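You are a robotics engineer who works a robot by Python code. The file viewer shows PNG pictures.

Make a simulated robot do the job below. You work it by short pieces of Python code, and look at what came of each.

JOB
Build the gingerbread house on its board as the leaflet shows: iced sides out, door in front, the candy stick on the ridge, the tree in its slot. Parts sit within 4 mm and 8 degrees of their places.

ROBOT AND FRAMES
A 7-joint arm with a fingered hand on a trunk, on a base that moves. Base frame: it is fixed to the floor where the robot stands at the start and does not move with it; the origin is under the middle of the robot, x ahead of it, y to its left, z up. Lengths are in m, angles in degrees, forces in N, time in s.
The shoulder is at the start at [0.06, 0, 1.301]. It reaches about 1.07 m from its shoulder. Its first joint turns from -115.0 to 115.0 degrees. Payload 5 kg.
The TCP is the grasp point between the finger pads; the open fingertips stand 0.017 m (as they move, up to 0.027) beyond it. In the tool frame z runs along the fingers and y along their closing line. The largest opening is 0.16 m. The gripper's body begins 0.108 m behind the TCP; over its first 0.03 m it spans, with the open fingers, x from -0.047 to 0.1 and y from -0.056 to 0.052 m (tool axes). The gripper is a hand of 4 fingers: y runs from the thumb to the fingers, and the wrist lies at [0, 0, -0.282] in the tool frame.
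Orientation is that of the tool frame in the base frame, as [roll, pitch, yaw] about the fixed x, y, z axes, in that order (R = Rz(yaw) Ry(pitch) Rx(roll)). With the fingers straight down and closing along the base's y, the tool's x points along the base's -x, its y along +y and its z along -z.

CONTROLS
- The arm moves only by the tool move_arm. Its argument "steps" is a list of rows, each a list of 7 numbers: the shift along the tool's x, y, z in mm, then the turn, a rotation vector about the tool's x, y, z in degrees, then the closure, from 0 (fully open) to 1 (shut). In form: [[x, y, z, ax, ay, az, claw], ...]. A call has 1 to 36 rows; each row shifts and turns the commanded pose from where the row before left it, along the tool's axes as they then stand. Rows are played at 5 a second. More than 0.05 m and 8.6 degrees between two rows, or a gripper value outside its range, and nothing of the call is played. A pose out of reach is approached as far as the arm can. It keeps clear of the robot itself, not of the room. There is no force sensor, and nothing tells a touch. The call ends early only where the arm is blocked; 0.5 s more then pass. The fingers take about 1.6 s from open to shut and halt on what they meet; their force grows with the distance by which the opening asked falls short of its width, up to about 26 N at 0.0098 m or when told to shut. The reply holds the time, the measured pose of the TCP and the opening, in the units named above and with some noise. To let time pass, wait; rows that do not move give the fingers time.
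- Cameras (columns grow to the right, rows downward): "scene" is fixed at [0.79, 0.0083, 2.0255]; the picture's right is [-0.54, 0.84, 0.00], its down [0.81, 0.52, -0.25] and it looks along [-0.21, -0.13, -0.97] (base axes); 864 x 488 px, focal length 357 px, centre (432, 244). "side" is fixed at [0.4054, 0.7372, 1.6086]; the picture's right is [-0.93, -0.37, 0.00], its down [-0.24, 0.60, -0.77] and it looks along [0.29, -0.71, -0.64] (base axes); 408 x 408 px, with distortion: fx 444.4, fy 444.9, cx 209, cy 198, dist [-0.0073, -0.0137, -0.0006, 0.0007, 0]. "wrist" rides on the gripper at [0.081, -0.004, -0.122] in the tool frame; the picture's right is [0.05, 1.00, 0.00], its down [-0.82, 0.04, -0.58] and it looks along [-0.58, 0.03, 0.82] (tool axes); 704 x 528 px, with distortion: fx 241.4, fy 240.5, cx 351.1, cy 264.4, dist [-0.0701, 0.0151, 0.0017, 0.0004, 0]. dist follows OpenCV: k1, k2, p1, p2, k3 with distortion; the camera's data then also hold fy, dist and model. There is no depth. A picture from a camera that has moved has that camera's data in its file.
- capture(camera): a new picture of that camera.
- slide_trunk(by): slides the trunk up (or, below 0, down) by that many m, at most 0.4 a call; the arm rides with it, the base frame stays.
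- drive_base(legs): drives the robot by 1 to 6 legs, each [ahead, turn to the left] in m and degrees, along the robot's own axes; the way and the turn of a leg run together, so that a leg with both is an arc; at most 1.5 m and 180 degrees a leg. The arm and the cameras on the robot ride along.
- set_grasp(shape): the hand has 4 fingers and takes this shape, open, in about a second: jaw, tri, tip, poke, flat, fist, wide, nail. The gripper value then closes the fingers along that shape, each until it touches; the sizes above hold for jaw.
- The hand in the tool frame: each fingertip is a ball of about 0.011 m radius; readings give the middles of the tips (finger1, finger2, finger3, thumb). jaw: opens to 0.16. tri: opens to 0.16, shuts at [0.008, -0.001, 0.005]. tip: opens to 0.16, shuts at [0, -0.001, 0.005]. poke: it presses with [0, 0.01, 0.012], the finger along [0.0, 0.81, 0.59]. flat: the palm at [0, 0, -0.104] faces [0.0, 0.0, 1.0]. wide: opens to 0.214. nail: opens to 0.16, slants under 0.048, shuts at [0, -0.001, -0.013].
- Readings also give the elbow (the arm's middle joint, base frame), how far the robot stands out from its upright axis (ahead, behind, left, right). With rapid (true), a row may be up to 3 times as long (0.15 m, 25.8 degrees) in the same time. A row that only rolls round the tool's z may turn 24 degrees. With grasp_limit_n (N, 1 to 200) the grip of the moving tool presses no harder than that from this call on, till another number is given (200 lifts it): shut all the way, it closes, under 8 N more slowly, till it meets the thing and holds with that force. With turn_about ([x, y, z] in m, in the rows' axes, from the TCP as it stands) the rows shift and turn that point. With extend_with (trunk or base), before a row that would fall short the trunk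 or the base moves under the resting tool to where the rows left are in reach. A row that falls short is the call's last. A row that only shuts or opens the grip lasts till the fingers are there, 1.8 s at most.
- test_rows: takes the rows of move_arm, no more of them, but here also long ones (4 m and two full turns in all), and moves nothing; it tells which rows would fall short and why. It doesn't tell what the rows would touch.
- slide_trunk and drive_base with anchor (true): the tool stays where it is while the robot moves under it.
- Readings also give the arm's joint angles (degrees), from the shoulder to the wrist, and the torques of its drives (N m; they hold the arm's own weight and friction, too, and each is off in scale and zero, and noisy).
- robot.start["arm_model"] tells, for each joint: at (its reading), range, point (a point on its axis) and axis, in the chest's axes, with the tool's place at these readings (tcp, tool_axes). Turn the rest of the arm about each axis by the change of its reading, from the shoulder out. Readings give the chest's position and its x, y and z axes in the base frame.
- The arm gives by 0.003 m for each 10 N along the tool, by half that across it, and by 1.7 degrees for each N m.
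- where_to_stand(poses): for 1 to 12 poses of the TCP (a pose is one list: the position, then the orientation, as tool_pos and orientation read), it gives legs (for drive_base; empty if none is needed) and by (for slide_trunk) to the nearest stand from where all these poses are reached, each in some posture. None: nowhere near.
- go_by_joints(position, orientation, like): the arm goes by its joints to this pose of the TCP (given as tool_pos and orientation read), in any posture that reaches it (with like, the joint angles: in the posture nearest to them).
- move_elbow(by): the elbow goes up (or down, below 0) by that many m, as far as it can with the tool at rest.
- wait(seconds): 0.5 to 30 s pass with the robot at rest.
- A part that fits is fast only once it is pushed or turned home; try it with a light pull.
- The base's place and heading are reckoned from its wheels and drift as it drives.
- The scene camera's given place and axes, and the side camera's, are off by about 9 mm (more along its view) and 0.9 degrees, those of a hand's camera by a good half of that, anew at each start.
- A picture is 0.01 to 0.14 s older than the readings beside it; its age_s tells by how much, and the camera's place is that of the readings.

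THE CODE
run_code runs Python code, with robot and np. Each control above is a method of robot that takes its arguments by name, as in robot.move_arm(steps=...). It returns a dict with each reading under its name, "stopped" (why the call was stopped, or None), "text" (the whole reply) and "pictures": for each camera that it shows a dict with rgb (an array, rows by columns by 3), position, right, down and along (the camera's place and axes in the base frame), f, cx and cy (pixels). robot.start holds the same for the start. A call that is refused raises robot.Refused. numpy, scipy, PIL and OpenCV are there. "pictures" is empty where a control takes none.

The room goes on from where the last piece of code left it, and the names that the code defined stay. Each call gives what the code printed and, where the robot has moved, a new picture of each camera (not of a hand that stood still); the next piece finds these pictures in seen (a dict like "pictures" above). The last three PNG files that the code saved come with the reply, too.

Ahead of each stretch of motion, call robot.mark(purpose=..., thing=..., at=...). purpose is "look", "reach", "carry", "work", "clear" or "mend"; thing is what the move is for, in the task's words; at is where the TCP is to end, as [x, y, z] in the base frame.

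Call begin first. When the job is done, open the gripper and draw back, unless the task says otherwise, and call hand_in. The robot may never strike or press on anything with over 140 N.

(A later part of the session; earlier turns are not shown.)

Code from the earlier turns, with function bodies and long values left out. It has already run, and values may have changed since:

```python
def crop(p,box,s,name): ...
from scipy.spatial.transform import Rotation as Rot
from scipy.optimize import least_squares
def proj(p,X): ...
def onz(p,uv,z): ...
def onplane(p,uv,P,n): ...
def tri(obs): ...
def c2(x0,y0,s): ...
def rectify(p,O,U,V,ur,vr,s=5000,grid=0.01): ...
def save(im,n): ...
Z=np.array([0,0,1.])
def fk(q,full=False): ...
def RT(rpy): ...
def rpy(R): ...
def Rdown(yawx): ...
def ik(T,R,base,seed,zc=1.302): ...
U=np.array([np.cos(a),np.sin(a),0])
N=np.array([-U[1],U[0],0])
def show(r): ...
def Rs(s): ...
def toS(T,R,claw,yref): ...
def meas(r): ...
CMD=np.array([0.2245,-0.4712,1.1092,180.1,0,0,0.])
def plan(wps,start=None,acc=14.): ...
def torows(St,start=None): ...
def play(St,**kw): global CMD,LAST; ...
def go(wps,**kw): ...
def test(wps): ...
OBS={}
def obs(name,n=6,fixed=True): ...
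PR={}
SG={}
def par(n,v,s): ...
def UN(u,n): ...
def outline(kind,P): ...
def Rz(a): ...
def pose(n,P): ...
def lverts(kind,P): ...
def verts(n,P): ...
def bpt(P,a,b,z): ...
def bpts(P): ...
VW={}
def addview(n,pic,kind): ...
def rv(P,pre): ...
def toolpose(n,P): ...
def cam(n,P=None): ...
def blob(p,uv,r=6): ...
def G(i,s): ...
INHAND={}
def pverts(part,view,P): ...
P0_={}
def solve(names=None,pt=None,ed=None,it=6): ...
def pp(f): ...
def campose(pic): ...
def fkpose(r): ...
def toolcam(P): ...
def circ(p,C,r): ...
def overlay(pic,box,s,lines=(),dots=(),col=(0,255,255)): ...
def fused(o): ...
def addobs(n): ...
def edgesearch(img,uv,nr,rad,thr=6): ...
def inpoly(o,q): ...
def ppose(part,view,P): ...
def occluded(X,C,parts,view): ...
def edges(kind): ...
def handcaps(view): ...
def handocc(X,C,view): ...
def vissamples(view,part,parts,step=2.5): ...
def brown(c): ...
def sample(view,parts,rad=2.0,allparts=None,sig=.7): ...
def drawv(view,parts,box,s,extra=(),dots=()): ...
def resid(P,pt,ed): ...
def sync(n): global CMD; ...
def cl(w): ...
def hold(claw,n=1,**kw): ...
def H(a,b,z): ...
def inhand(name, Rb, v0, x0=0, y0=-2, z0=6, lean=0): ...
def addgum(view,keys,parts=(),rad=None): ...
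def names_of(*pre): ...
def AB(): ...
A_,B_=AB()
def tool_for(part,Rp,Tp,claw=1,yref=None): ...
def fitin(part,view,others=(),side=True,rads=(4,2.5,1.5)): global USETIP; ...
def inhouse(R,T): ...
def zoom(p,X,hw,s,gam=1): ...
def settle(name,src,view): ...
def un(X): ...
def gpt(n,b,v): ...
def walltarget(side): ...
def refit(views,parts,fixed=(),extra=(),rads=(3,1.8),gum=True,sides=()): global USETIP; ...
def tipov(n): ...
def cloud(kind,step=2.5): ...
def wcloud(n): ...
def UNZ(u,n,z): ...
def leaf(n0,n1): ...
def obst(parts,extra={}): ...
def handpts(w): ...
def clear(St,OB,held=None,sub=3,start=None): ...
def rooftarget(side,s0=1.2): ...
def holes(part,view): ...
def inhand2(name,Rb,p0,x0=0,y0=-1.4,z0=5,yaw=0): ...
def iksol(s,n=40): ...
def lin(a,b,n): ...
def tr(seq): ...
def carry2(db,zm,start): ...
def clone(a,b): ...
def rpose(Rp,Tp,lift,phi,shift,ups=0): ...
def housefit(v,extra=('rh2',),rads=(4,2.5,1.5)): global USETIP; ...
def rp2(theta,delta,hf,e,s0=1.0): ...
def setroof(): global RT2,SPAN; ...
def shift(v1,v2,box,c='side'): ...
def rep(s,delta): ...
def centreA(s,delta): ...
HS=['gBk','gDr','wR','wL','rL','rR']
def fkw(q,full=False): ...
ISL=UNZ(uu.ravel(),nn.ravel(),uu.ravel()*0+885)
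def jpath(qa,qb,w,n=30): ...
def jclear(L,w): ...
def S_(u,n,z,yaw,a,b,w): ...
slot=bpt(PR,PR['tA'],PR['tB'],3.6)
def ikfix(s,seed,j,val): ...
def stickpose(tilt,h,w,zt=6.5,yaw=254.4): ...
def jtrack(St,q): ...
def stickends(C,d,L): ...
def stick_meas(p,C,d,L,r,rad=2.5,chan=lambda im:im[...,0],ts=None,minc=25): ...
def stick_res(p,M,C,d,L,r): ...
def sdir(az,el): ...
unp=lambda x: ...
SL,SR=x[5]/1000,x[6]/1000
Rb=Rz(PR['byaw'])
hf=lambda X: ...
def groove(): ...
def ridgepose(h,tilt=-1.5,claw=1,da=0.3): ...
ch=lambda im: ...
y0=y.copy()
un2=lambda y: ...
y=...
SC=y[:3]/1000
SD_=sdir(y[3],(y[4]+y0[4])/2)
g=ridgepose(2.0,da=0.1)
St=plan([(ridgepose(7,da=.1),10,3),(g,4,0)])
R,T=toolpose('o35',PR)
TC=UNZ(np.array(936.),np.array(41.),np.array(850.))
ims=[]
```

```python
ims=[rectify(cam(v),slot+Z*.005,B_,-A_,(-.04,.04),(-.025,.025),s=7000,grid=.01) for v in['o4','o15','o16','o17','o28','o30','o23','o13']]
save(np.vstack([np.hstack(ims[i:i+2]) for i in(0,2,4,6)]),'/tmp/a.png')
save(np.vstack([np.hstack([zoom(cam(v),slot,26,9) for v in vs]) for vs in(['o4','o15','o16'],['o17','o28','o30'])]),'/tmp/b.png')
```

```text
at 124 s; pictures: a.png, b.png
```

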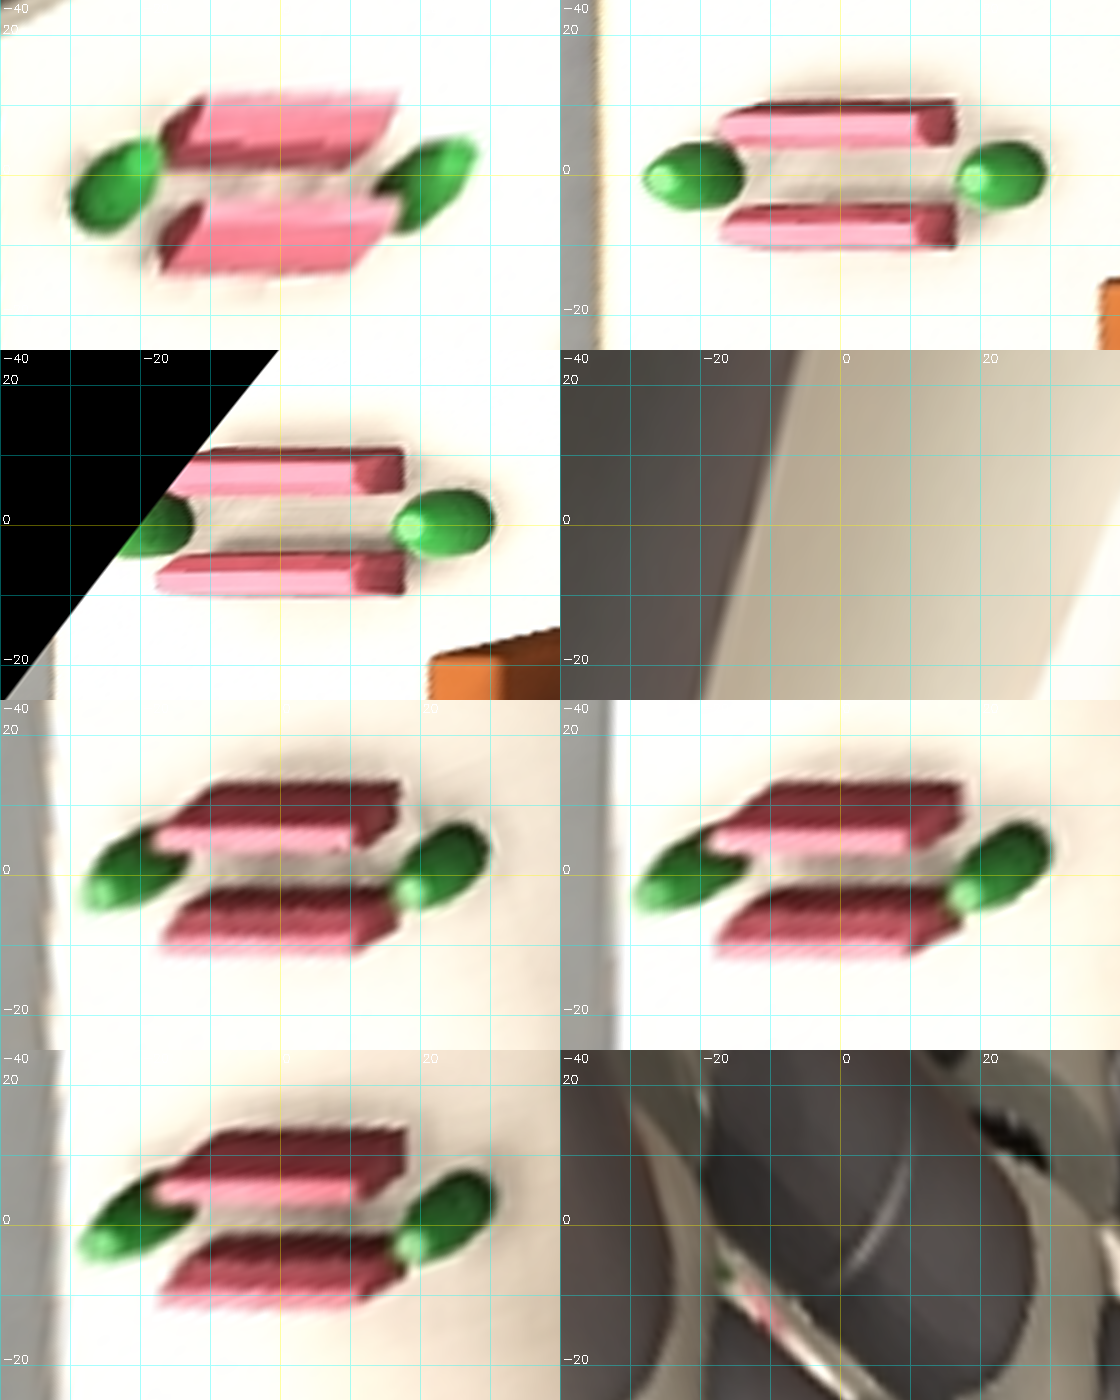

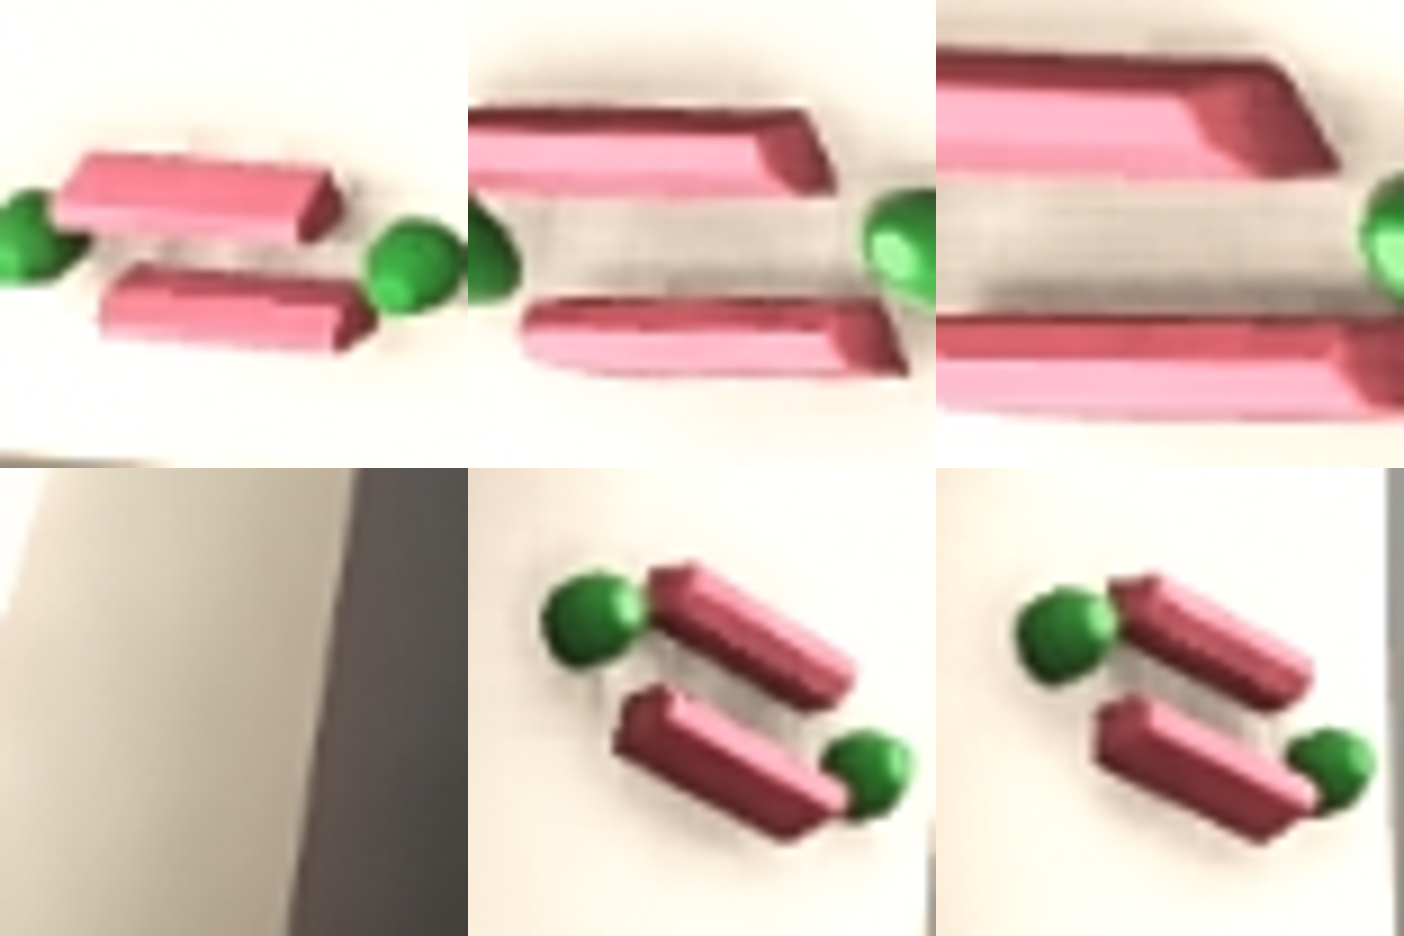

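```python
_outline0=outline if '_outline0' not in globals() else _outline0
def outline(kind,P):
    if kind=='t':
        h=[(P['Xw'],0),(P['Xw'],P['Xz1']),(P['Xa1'],P['Xz1']),(P['Xb1'],P['Xz2']),(P['Xa2'],P['Xz2']),(P['Xb2'],P['Xz3']),(P['Xa3'],P['Xz3'])]
        return [np.array(h+[(0,P['Xz4'])]+[(-a,b) for a,b in h[::-1]])]
    return _outline0(kind,P)
for k,v in dict(Xw=15,Xz1=18,Xa1=32.5,Xb1=18,Xz2=43.5,Xa2=25,Xb2=11,Xz3=65.5,Xa3=16.3,Xz4=90).items():par(k,v,1.5);P0_[k]=v
T0=UNZ(np.array(936.5),np.array(39.),np.array(0.))*1000
for k,v,s in[('x',T0[0],3),('y',T0[1],3),('dz',0,.3),('yaw',-16.1,2),('lean',0,3),('pit',0,.3)]:par('tT.'+k,v,s);P0_['tT.'+k]=v
green=lambda c:(c[:,1]>c[:,0]*1.3)&(c[:,1]>c[:,2]*1.3)
_sample0=sample if '_sample0' not in globals() else _sample0
def sample(view,parts,rad=2.0,allparts=None,sig=.7):
    out=_sample0(view,[p for p in parts if p[0]!='t'],rad,allparts or parts,sig)
    for part in [p for p in parts if p[0]=='t']:
        I,J,t,uv,nr=vissamples(view,part,allparts or parts,2.)
        if not len(I):continue
        q,ok,ca,cb=edgesearch(VW[view]['pic']['rgb'],uv,nr,rad);ok&=green(ca)|green(cb)
        W=lverts('t',PR);X=W[I]*(1-t[:,None])+W[J]*t[:,None];ok&=~((X[:,2]<.014)&(part not in INHAND))
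        if ok.any(): out.append(dict(view=view,part=part,i=I[ok],j=J[ok],t=t[ok],uv=q[ok],n=nr[ok],s=sig*np.where(green(ca)&green(cb),1.5,1)[ok]))
    return out
TV=['o32','o33','o15','o16','o17','o20','o21','o31side','o31scene']
USETIP=False
for rad in(3,2,1.3):
    e=[]
    for v in TV:e+=sample(v,['tT'],rad if VW[v]['kind']=='w' else min(rad,1.5),sig=.7 if VW[v]['kind']=='w' else 1.2)
    solve(names_of('tT.','X','o32:','o33:'),[],e,4)
USETIP=True
pp(lambda k:k.startswith(('tT.','X','o32:','o33:')))
R,T=pose('tT',PR);print(un(T),un(T+R@[0,0,.06]),un(T+R@[0,0,.09]))
def zv(v,parts,X,hw,s):
    uv=proj(cam(v),X)[0].astype(int);return drawv(v,parts,(uv[0]-hw,uv[1]-hw,uv[0]+hw,uv[1]+hw),s)
save(np.vstack([np.hstack([zv(v,['tT'],TC,50,5) for v in vs]) for vs in(['o32','o15','o16'],['o17','o20','o21'])]),'/tmp/a.png')
```

```text
n 588 rms 1.7966567597768144 median 0.8833195881783714
n 545 rms 0.9858327762209975 median 0.4959225218034805
n 504 rms 0.7182545135950329 median 0.4357068676148514
o32:0=0.62(0.25)  o32:1=-0.48(0.39)  o32:2=-0.25(0.29)  o32:3=-0.03(0.07)  o32:4=-0.01(0.08)  o32:5=-0.06(0.07)  o33:0=1.15(0.25)  o33:1=-0.51(0.40)  o33:2=0.20(0.27)  o33:3=0.03(0.08)  o33:4=-0.02(0.08)  o33:5=-0.07(0.07)  Xw=15.61(0.28)  Xz1=20.50(0.37)  Xa1=32.37(0.30)  Xb1=17.12(0.29)  Xz2=45.90(0.41)  Xa2=24.51(0.26)  Xb2=10.36(0.30)  Xz3=67.62(0.47)  Xa3=16.55(0.30)  Xz4=91.80(0.46)  tT.x=911.03(0.18)  tT.y=-221.87(0.30)  tT.dz=0.35(0.28)  tT.yaw=-12.52(0.38)  tT.lean=1.08(0.19)  tT.pit=0.54(0.14)
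[936.8  39.5 804.2] [937.5  38.4 864.2] [937.8  37.8 894.2]
at 124 s; pictures: a.png
```

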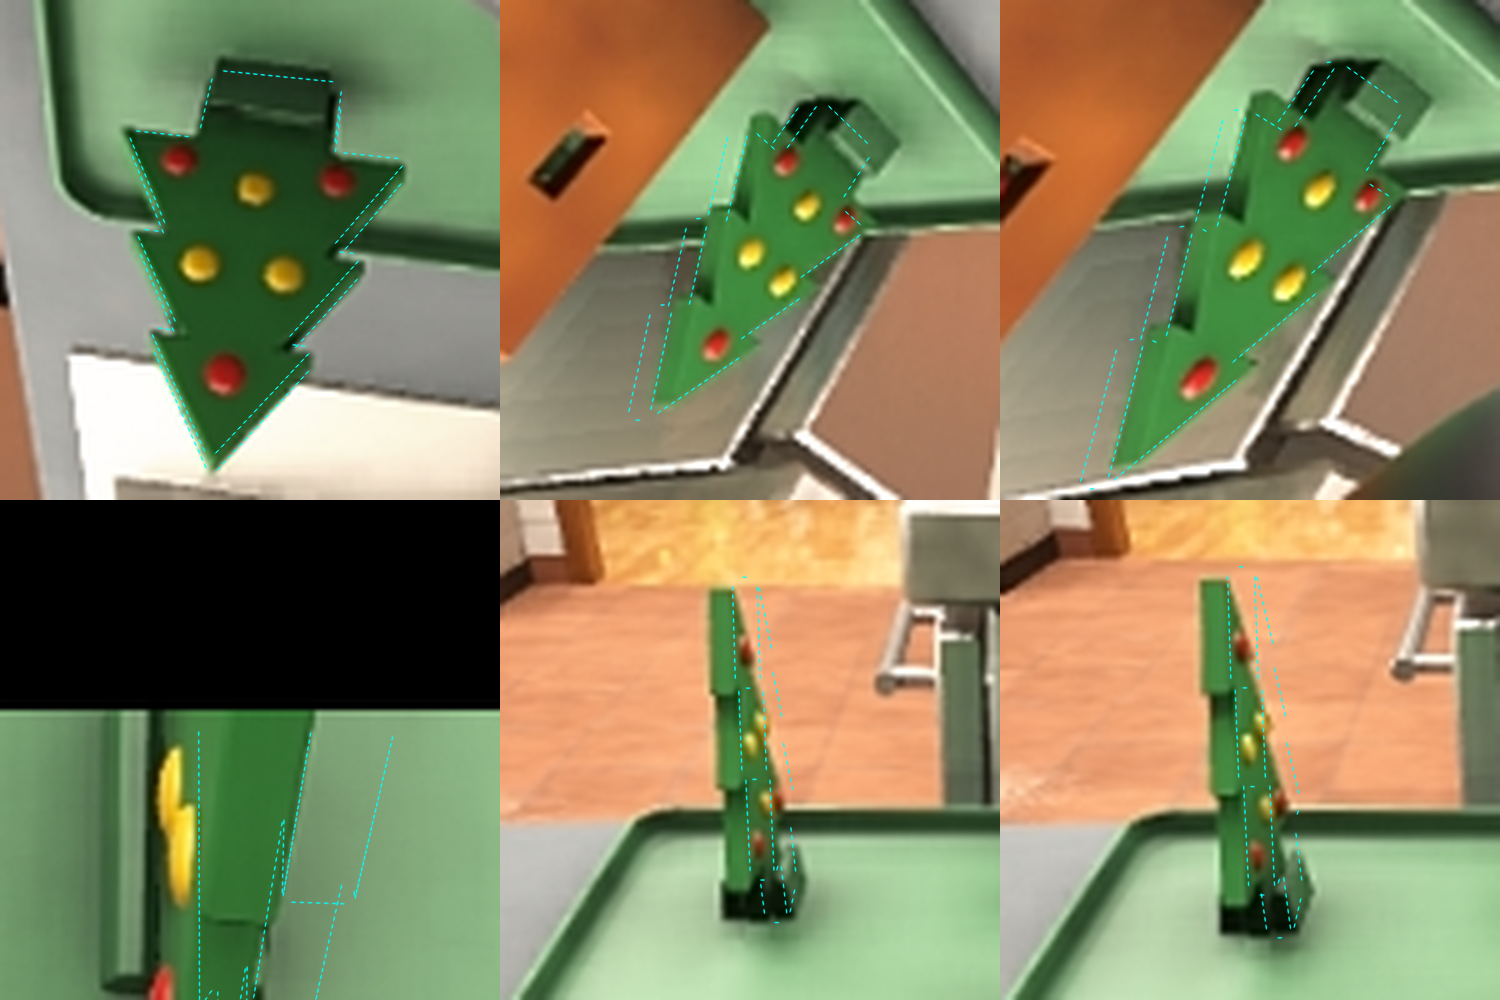

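```python
for k,v in dict(Xw=15,Xz1=17,Xa1=32.5,Xb1=17.5,Xz2=42.5,Xa2=25,Xb2=10.5,Xz3=64.5,Xa3=16.5,Xz4=89).items():par(k,v,1.5);P0_[k]=v
T0=UNZ(np.array(936.5),np.array(45.),np.array(0.))*1000
for k,v,s in[('x',T0[0],3),('y',T0[1],3),('dz',0,.3),('yaw',-16.1,2),('lean',0,3),('pit',0,.3)]:par('tT.'+k,v,s);P0_['tT.'+k]=v
for k in names_of('o32:','o33:'):PR[k]=0.
USETIP=False
for rad in(2.5,2,1.3):
    e=[]
    for v in TV:e+=sample(v,['tT'],rad if VW[v]['kind']=='w' else min(rad,1.5),sig=.7 if VW[v]['kind']=='w' else 1.2)
    solve(names_of('tT.','X','o32:','o33:'),[],e,4)
USETIP=True
pp(lambda k:k.startswith(('tT.','X','o32:','o33:')))
R,T=pose('tT',PR);print(un(T),un(T+R@[0,0,.06]),un(T+R@[0,0,.09]))
save(np.vstack([np.hstack([zv(v,['tT'],TC,50,5) for v in vs]) for vs in(['o32','o15','o16'],['o17','o20','o21'])]),'/tmp/a.png')
```

```text
n 697 rms 1.2513944930555567 median 0.7565124644199283
n 741 rms 1.0680906925191707 median 0.6397580876266368
n 707 rms 0.7881503658954089 median 0.45279532536666844
o32:0=-0.68(0.25)  o32:1=0.22(0.38)  o32:2=-0.33(0.28)  o32:3=0.01(0.07)  o32:4=0.01(0.08)  o32:5=0.06(0.07)  o33:0=-0.47(0.24)  o33:1=0.29(0.39)  o33:2=0.09(0.26)  o33:3=0.02(0.07)  o33:4=-0.02(0.08)  o33:5=0.04(0.07)  Xw=15.79(0.36)  Xz1=18.07(0.34)  Xa1=33.22(0.22)  Xb1=17.05(0.25)  Xz2=43.94(0.36)  Xa2=25.04(0.18)  Xb2=9.82(0.23)  Xz3=66.46(0.35)  Xa3=16.11(0.16)  Xz4=89.59(0.37)  tT.x=910.86(0.15)  tT.y=-217.51(0.19)  tT.dz=0.20(0.28)  tT.yaw=-16.35(0.26)  tT.lean=-0.41(0.14)  tT.pit=0.02(0.13)
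[935.5  43.6 804.1] [935.5  44.  864.1] [935.5  44.3 894.1]
at 124 s; pictures: a.png
```

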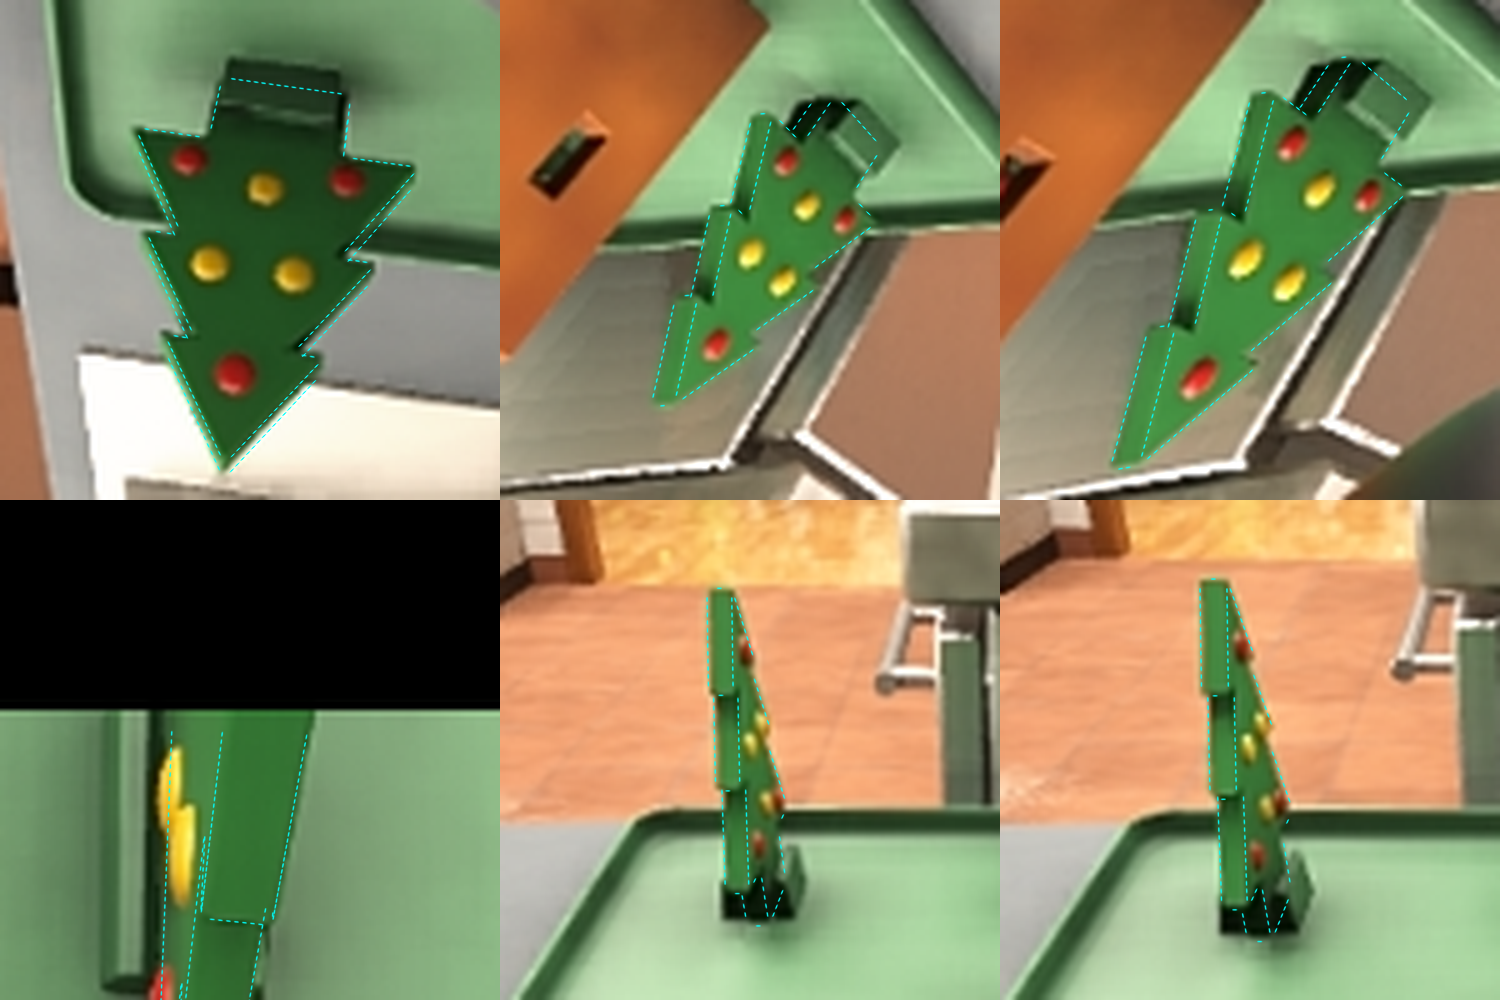

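```python
so=CMD.copy();so[6]=cl(15);so[2]-=.0004
s1=so.copy();s1[6]=cl(24);s1[2]+=.003
s2=so.copy();s2[6]=cl(30);s2[2]+=.042
St=np.vstack([so,so,plan([(s1,10,5),(s2,20,0)],start=so)]);print(len(St),tr(St))
robot.mark(purpose='clear',thing='candy stick',at=[float(v) for v in s2[:3]])
r=play(St)
obs('o36');addobs('o36')
refit({'o36':['rL','rR'],'o36side':['rL','rR']},[],fixed=HS,rads=(2.5,1.5))
C,d=groove()
x=np.r_[C*1000,np.degrees(np.arctan2(d[1],d[0])),0];x0=x.copy()
un3=lambda x:(x[:3]/1000,sdir(x[3],x[4]),SL,SR)
def fitstick(vs,x):
    for it in range(2):
        Ms={v:stick_meas(cam(v),*un3(x),chan=ch,rad=2 if VW[v]['kind']=='w' else 1.3) for v in vs}
        x=least_squares(lambda x:np.concatenate([stick_res(cam(v),Ms[v],*un3(x)) for v in vs]),x,loss='cauchy',f_scale=.4).x
    print('stick',hf(x[:3]/1000),'yaw',x[3]-PR['byaw'],'pitch',x[4],'groove',hf(groove()[0]));return x,Ms
x,Ms=fitstick(['o36','o36side'],x)
save(drawv('o36',['rL','rR'],(220,100,500,360),4,dots=[m[2] for m in Ms['o36']]),'/tmp/a.png')
crop(OBS['o36']['side'],(130,190,230,280),10,'/tmp/b.png')
```

```text
7 OK
stopped None t 126.8 pos [0.7209, 0.1429, 1.0089] ori [178.6, -0.2, -19.7] w 0.0284
 q [32.2, 70.0, 71.7, 101.7, 130.8, -83.4, 17.1] tq [-0.9, -27.06, 12.25, -3.26, 0.02, -0.11, 0.21] chest [0.1296, -0.0012, 1.2994] base [0.1307, 0.0002, 0.2]
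 tips [[0.0305, 0.026, 0.0072], [0.0012, 0.0253, 0.0062], [-0.0303, 0.0244, 0.0058], [-0.0002, -0.0276, 0.004]]
 rows 7 cmd [  0.7216   0.1425   1.0091 340.1002  -1.5009  -0.0286   0.8125] 
 meas-cmd mm/deg [-0.65  0.39 -0.24  0.19  0.1   0.23]
n 415 rms 0.9345671771515432 median 0.47397119283888395
n 398 rms 0.6701780143373977 median 0.41275652389863376
o36:0=0.24(0.11)  o36:1=-0.85(0.11)  o36:2=0.15(0.26)  o36:3=-0.03(0.07)  o36:4=-0.07(0.07)  o36:5=-0.03(0.04)
stick [  0.9  -0.5 147.1] yaw -1.1517432965620102 pitch 1.278046501905918 groove [  0.4  -1.1 144.2]
at 127 s; pictures: scene, wrist, side, a.png, b.png
```

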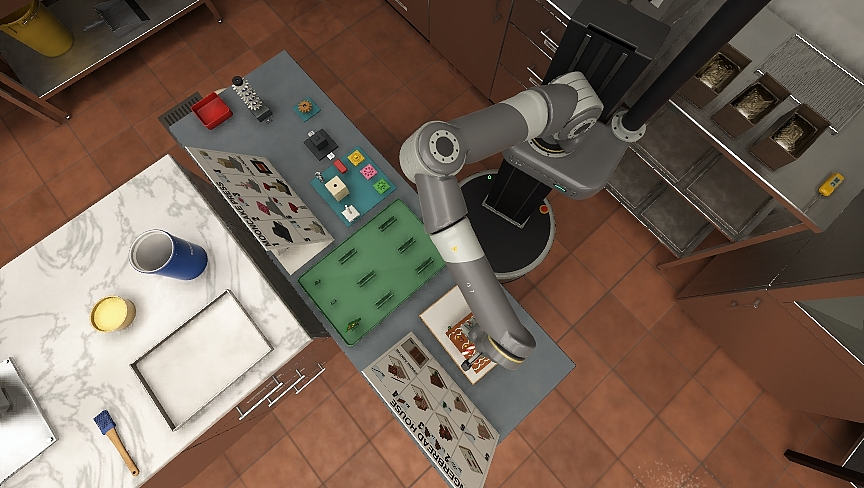

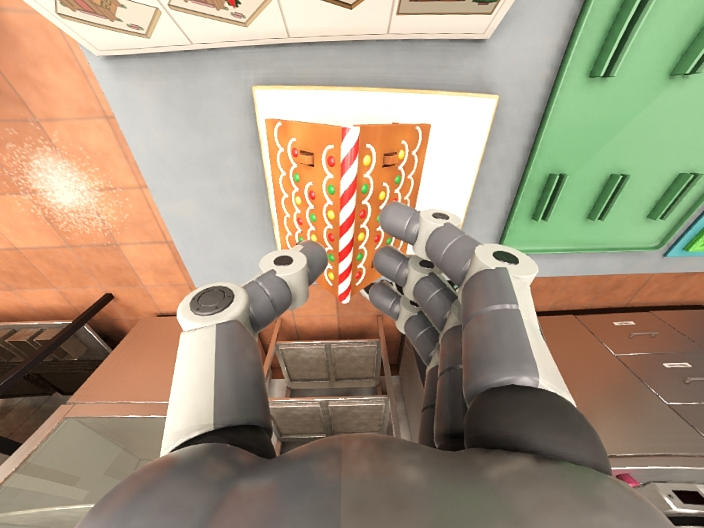

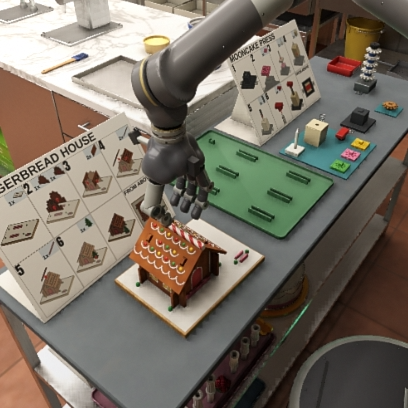

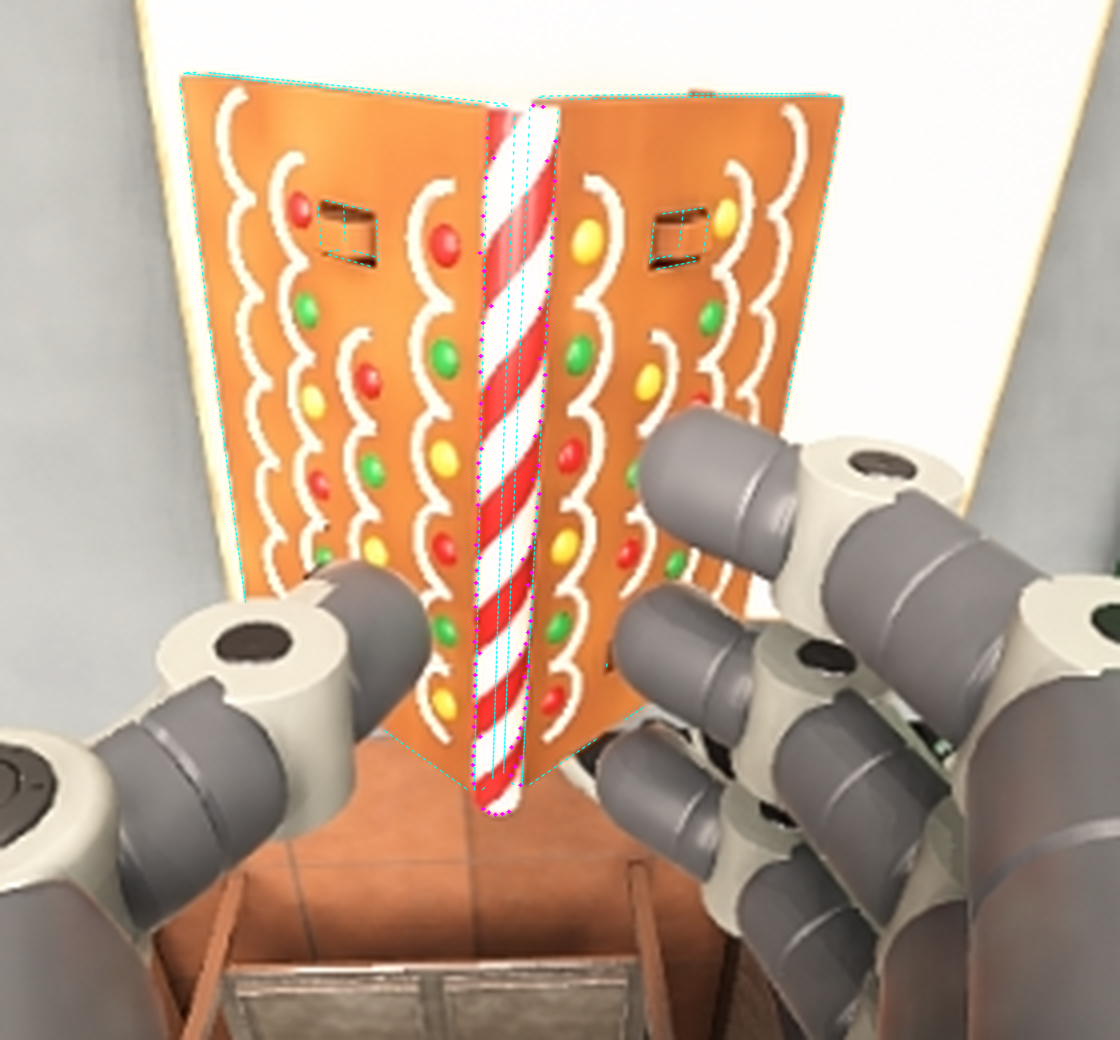

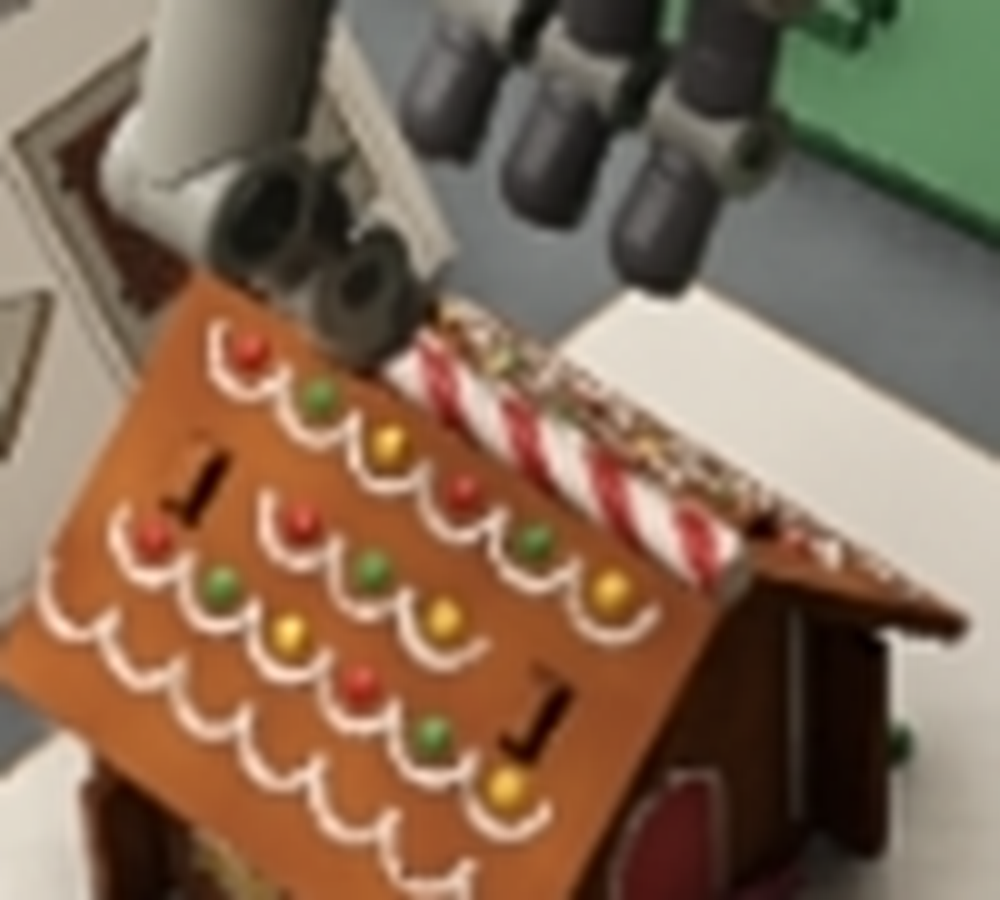

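```python
Rt_,Tt_=pose('tT',PR)
def treepose(h,w,v0=60):
    s=np.r_[0,0,0,360+PR['tT.yaw'],-4.5,0,cl(w)];s[:3]=Tt_+Rt_@[0,0,v0/1000]-Rs(s)@np.array([0,-.0012,.0053])+Z*h/1000;return s
Cg,dg=groove();RST=np.vstack([Cg+np.outer(np.arange(-75,76,2.),dg)/1000+(B_*np.cos(a)+Z*np.sin(a))*.006 for a in np.arange(0,6.28,.5)])
TREE=wcloud('tT');OB=obst(HS,{'tree':TREE,'island':ISL,'stick':RST})
mid=S_(740,200,1025,341.5,-2.5,0,34)
St=plan([(mid,45,70),(treepose(105,34),48,50),(treepose(35,32),32,15),(treepose(0,24),16,0)]);gc=treepose(0,0)
print(len(St),tr(St));clear(St,OB)
for s in St:print(un(s[:3]),np.round(s[3:6]),round(160*(1-s[6])))
```

```text
15 OK
hand-rL 36.9 @1.3; hand-rR 38.9 @2.0; hand-leaflet 37.4 @9.3; hand-tree 7.3 @15.0; hand-stick 29.7 @1.7  of 15
[ 658.9  328.9 1010.1] [340.  -2.  -0.] 30
[ 671.1  309.5 1012.3] [340.  -2.  -0.] 31
[ 690.4  278.7 1015.9] [341.  -2.  -0.] 32
[ 714.3  241.8 1019.7] [341.  -2.  -0.] 33
[ 742.   206.4 1020. ] [341.  -3.  -0.] 34
[ 774.   173.8 1015.6] [342.  -3.  -0.] 34
[ 809.4  144.3 1007. ] [342.  -3.   0.] 34
[845.4 115.5 997.7] [343.  -4.   0.] 34
[881.3  86.7 988.4] [343.  -4.   0.] 34
[916.8  58.2 978.3] [343.  -4.   0.] 34
[934.9  43.8 949.4] [344.  -4.   0.] 33
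[935.5  43.3 917.8] [344.  -4.   0.] 32
[935.5  43.3 894.1] [344.  -4.   0.] 30
[935.5  43.3 878.1] [344.  -4.   0.] 26
[935.5  43.3 869.4] [344.  -4.   0.] 24
at 127 s; pictures: scene, wrist, side
```

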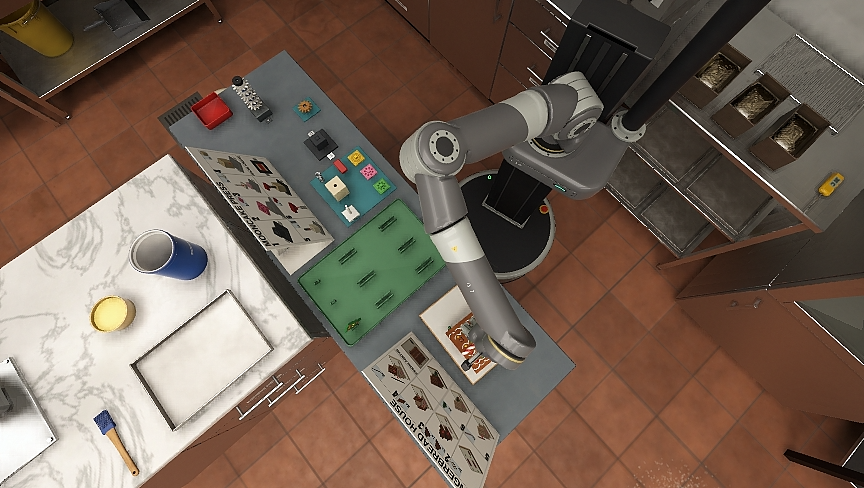

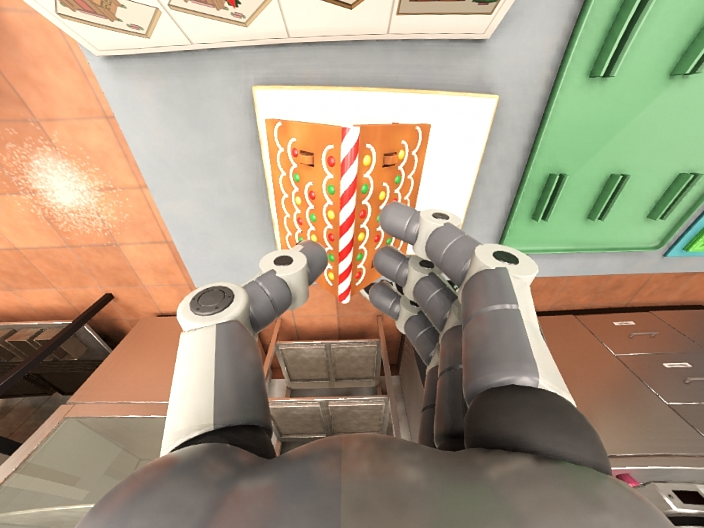

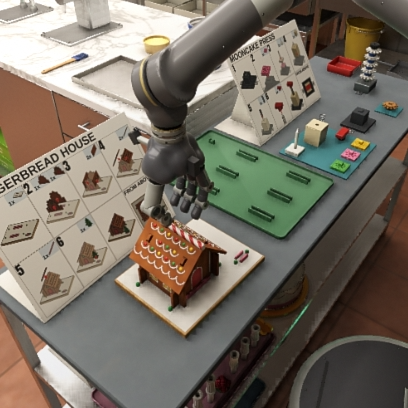

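```python
mid=S_(745,175,1020,341.5,-2.5,0,34)
St=plan([(mid,45,70),(treepose(100,34),46,48),(treepose(40,32),26,15),(treepose(0,26),15,0)],acc=11)
print(len(St),tr(St));clear(St,OB);assert tr(St)=='OK'
robot.mark(purpose='reach',thing='tree',at=[float(v) for v in treepose(0,24)[:3]])
r=play(St)
obs('o37');addobs('o37')
refit({'o37':['tT']},[],rads=(3,2,1.5))
R,T=toolpose('o37',PR);print('tree pinch point in tool',R.T@(Tt_+Rt_@[0,0,.06]-T)*1000)
save(drawv('o37',['tT'],(270,150,450,340),6),'/tmp/a.png')
```

```text
17 OK
hand-rL 36.1 @1.7; hand-rR 37.5 @2.3; hand-leaflet 39.8 @10.3; hand-tree 8.3 @17.0; hand-stick 28.6 @2.0  of 17
stopped None t 130.7 pos [0.9118, -0.2174, 0.8697] ori [175.5, 0.1, -16.1] w 0.0257
 q [31.5, 95.9, 70.4, 33.9, 125.4, -90.3, -44.4] tq [-0.86, -39.75, 6.47, -1.98, -0.18, -0.04, 0.2] chest [0.1294, -0.0009, 1.3017] base [0.1307, 0.0002, 0.2]
 tips [[0.0303, 0.0223, 0.0062], [-0.0001, 0.0227, 0.0064], [-0.0299, 0.0233, 0.0064], [0.0003, -0.0247, 0.0039]]
 rows 17 cmd [  0.9108  -0.2179   0.8694 343.6454  -4.5      0.       0.8375] 
 meas-cmd mm/deg [ 1.01  0.45  0.26  0.26  0.   -0.1 ]
n 135 rms 0.8161188026986091 median 0.4635630105293104
n 137 rms 0.6844690889669578 median 0.42521878082018333
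n 138 rms 0.6106455525428512 median 0.3965661344058098
o37:0=-0.33(0.26)  o37:1=0.58(0.07)  o37:2=0.16(0.36)  o37:3=-0.06(0.07)  o37:4=0.01(0.08)  o37:5=-0.06(0.08)
tree pinch point in tool [-0.4821 -0.1073  5.9357]
at 131 s; pictures: scene, wrist, side, a.png
```

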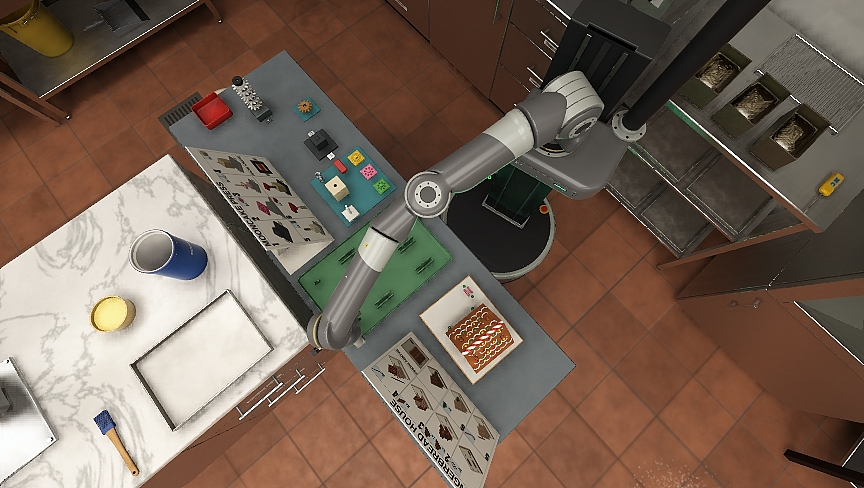

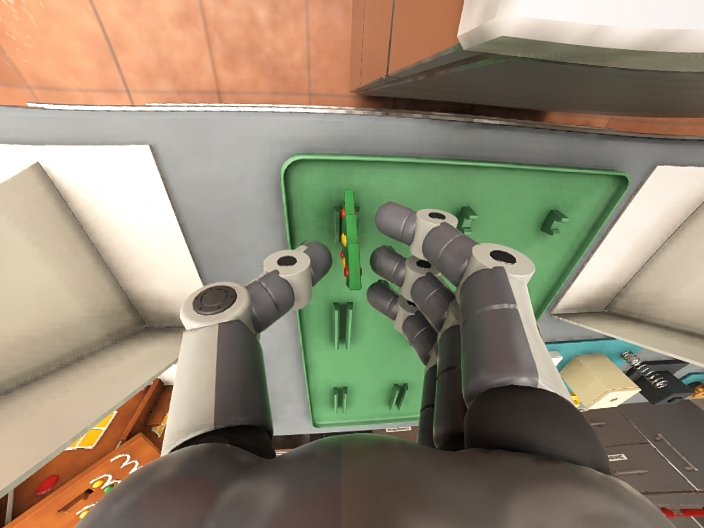

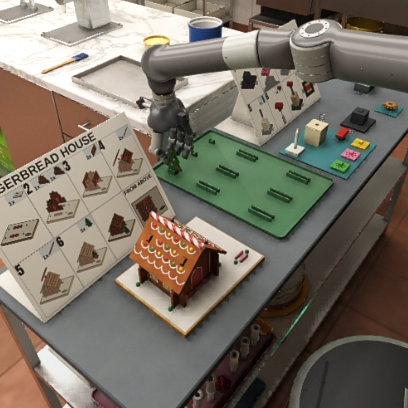

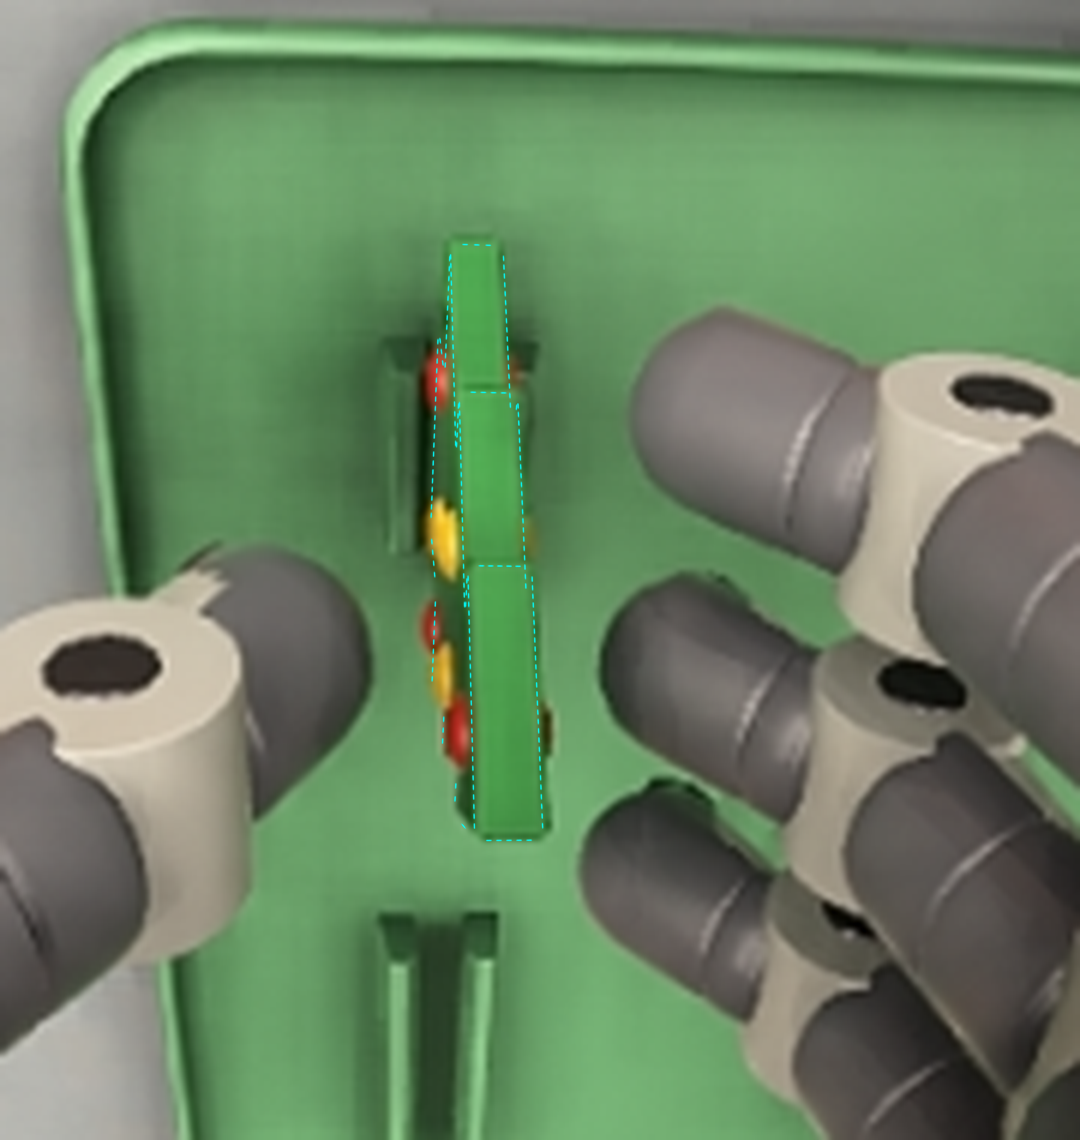

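```python
gc=CMD.copy();gc[6]=1
r=play(np.array([gc]),grasp_limit_n=12)
obs('o38');addobs('o38')
for i in range(6):PR['o38:%d'%i]=PR['o37:%d'%i]
R,T=toolpose('o37',PR)
Rb0=np.diag([1.,-1,-1]);print(np.round(R.T@Rt_,3))
inhand('th',Rb0,60,-.5,-.5,5.9,lean=Rot.from_matrix(Rb0.T@R.T@Rt_).as_euler('ZXY',degrees=True)[1]);SG['th.pit']=2
print(PR['th.lean'])
fitin('th','o38',side=False,rads=(3,2,1.5))
save(drawv('o38',['th'],(270,150,450,340),6),'/tmp/a.png')
```

```text
stopped None t 132.4 pos [0.9117, -0.2179, 0.8698] ori [175.5, 0.1, -16.1] w 0.0009
 q [31.6, 95.9, 70.4, 34.0, 125.4, -90.2, -44.3] tq [-0.28, -40.78, 6.67, -2.17, -0.03, -0.08, 0.21] chest [0.1293, -0.0011, 1.3017] base [0.1307, 0.0002, 0.2]
 tips [[0.0302, 0.0053, 0.0042], [0.0005, 0.0126, 0.0072], [-0.0302, 0.0047, 0.0046], [-0.0001, -0.0121, 0.0038]]
 rows 1 cmd [  0.9108  -0.2179   0.8694 343.6454  -4.5      0.       1.    ] 
 meas-cmd mm/deg [ 0.91 -0.05  0.36  0.26  0.   -0.1 ]
[[ 1.     0.004 -0.001]
 [ 0.004 -0.997  0.073]
 [-0.001 -0.073 -0.997]]
4.203152217201124
n 69 rms 1.1158171998764563 median 0.6607073517852199
n 74 rms 0.966443438662723 median 0.6821855548183067
n 76 rms 0.7843510621563249 median 0.5928877900665965
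th.x=-0.21(0.65)  th.y=0.61(0.11)  th.z=6.01(1.06)  th.yaw=0.56(0.41)  th.lean=5.63(0.17)  th.pit=-0.30(0.75)
at 132 s; pictures: scene, wrist, side, a.png
```

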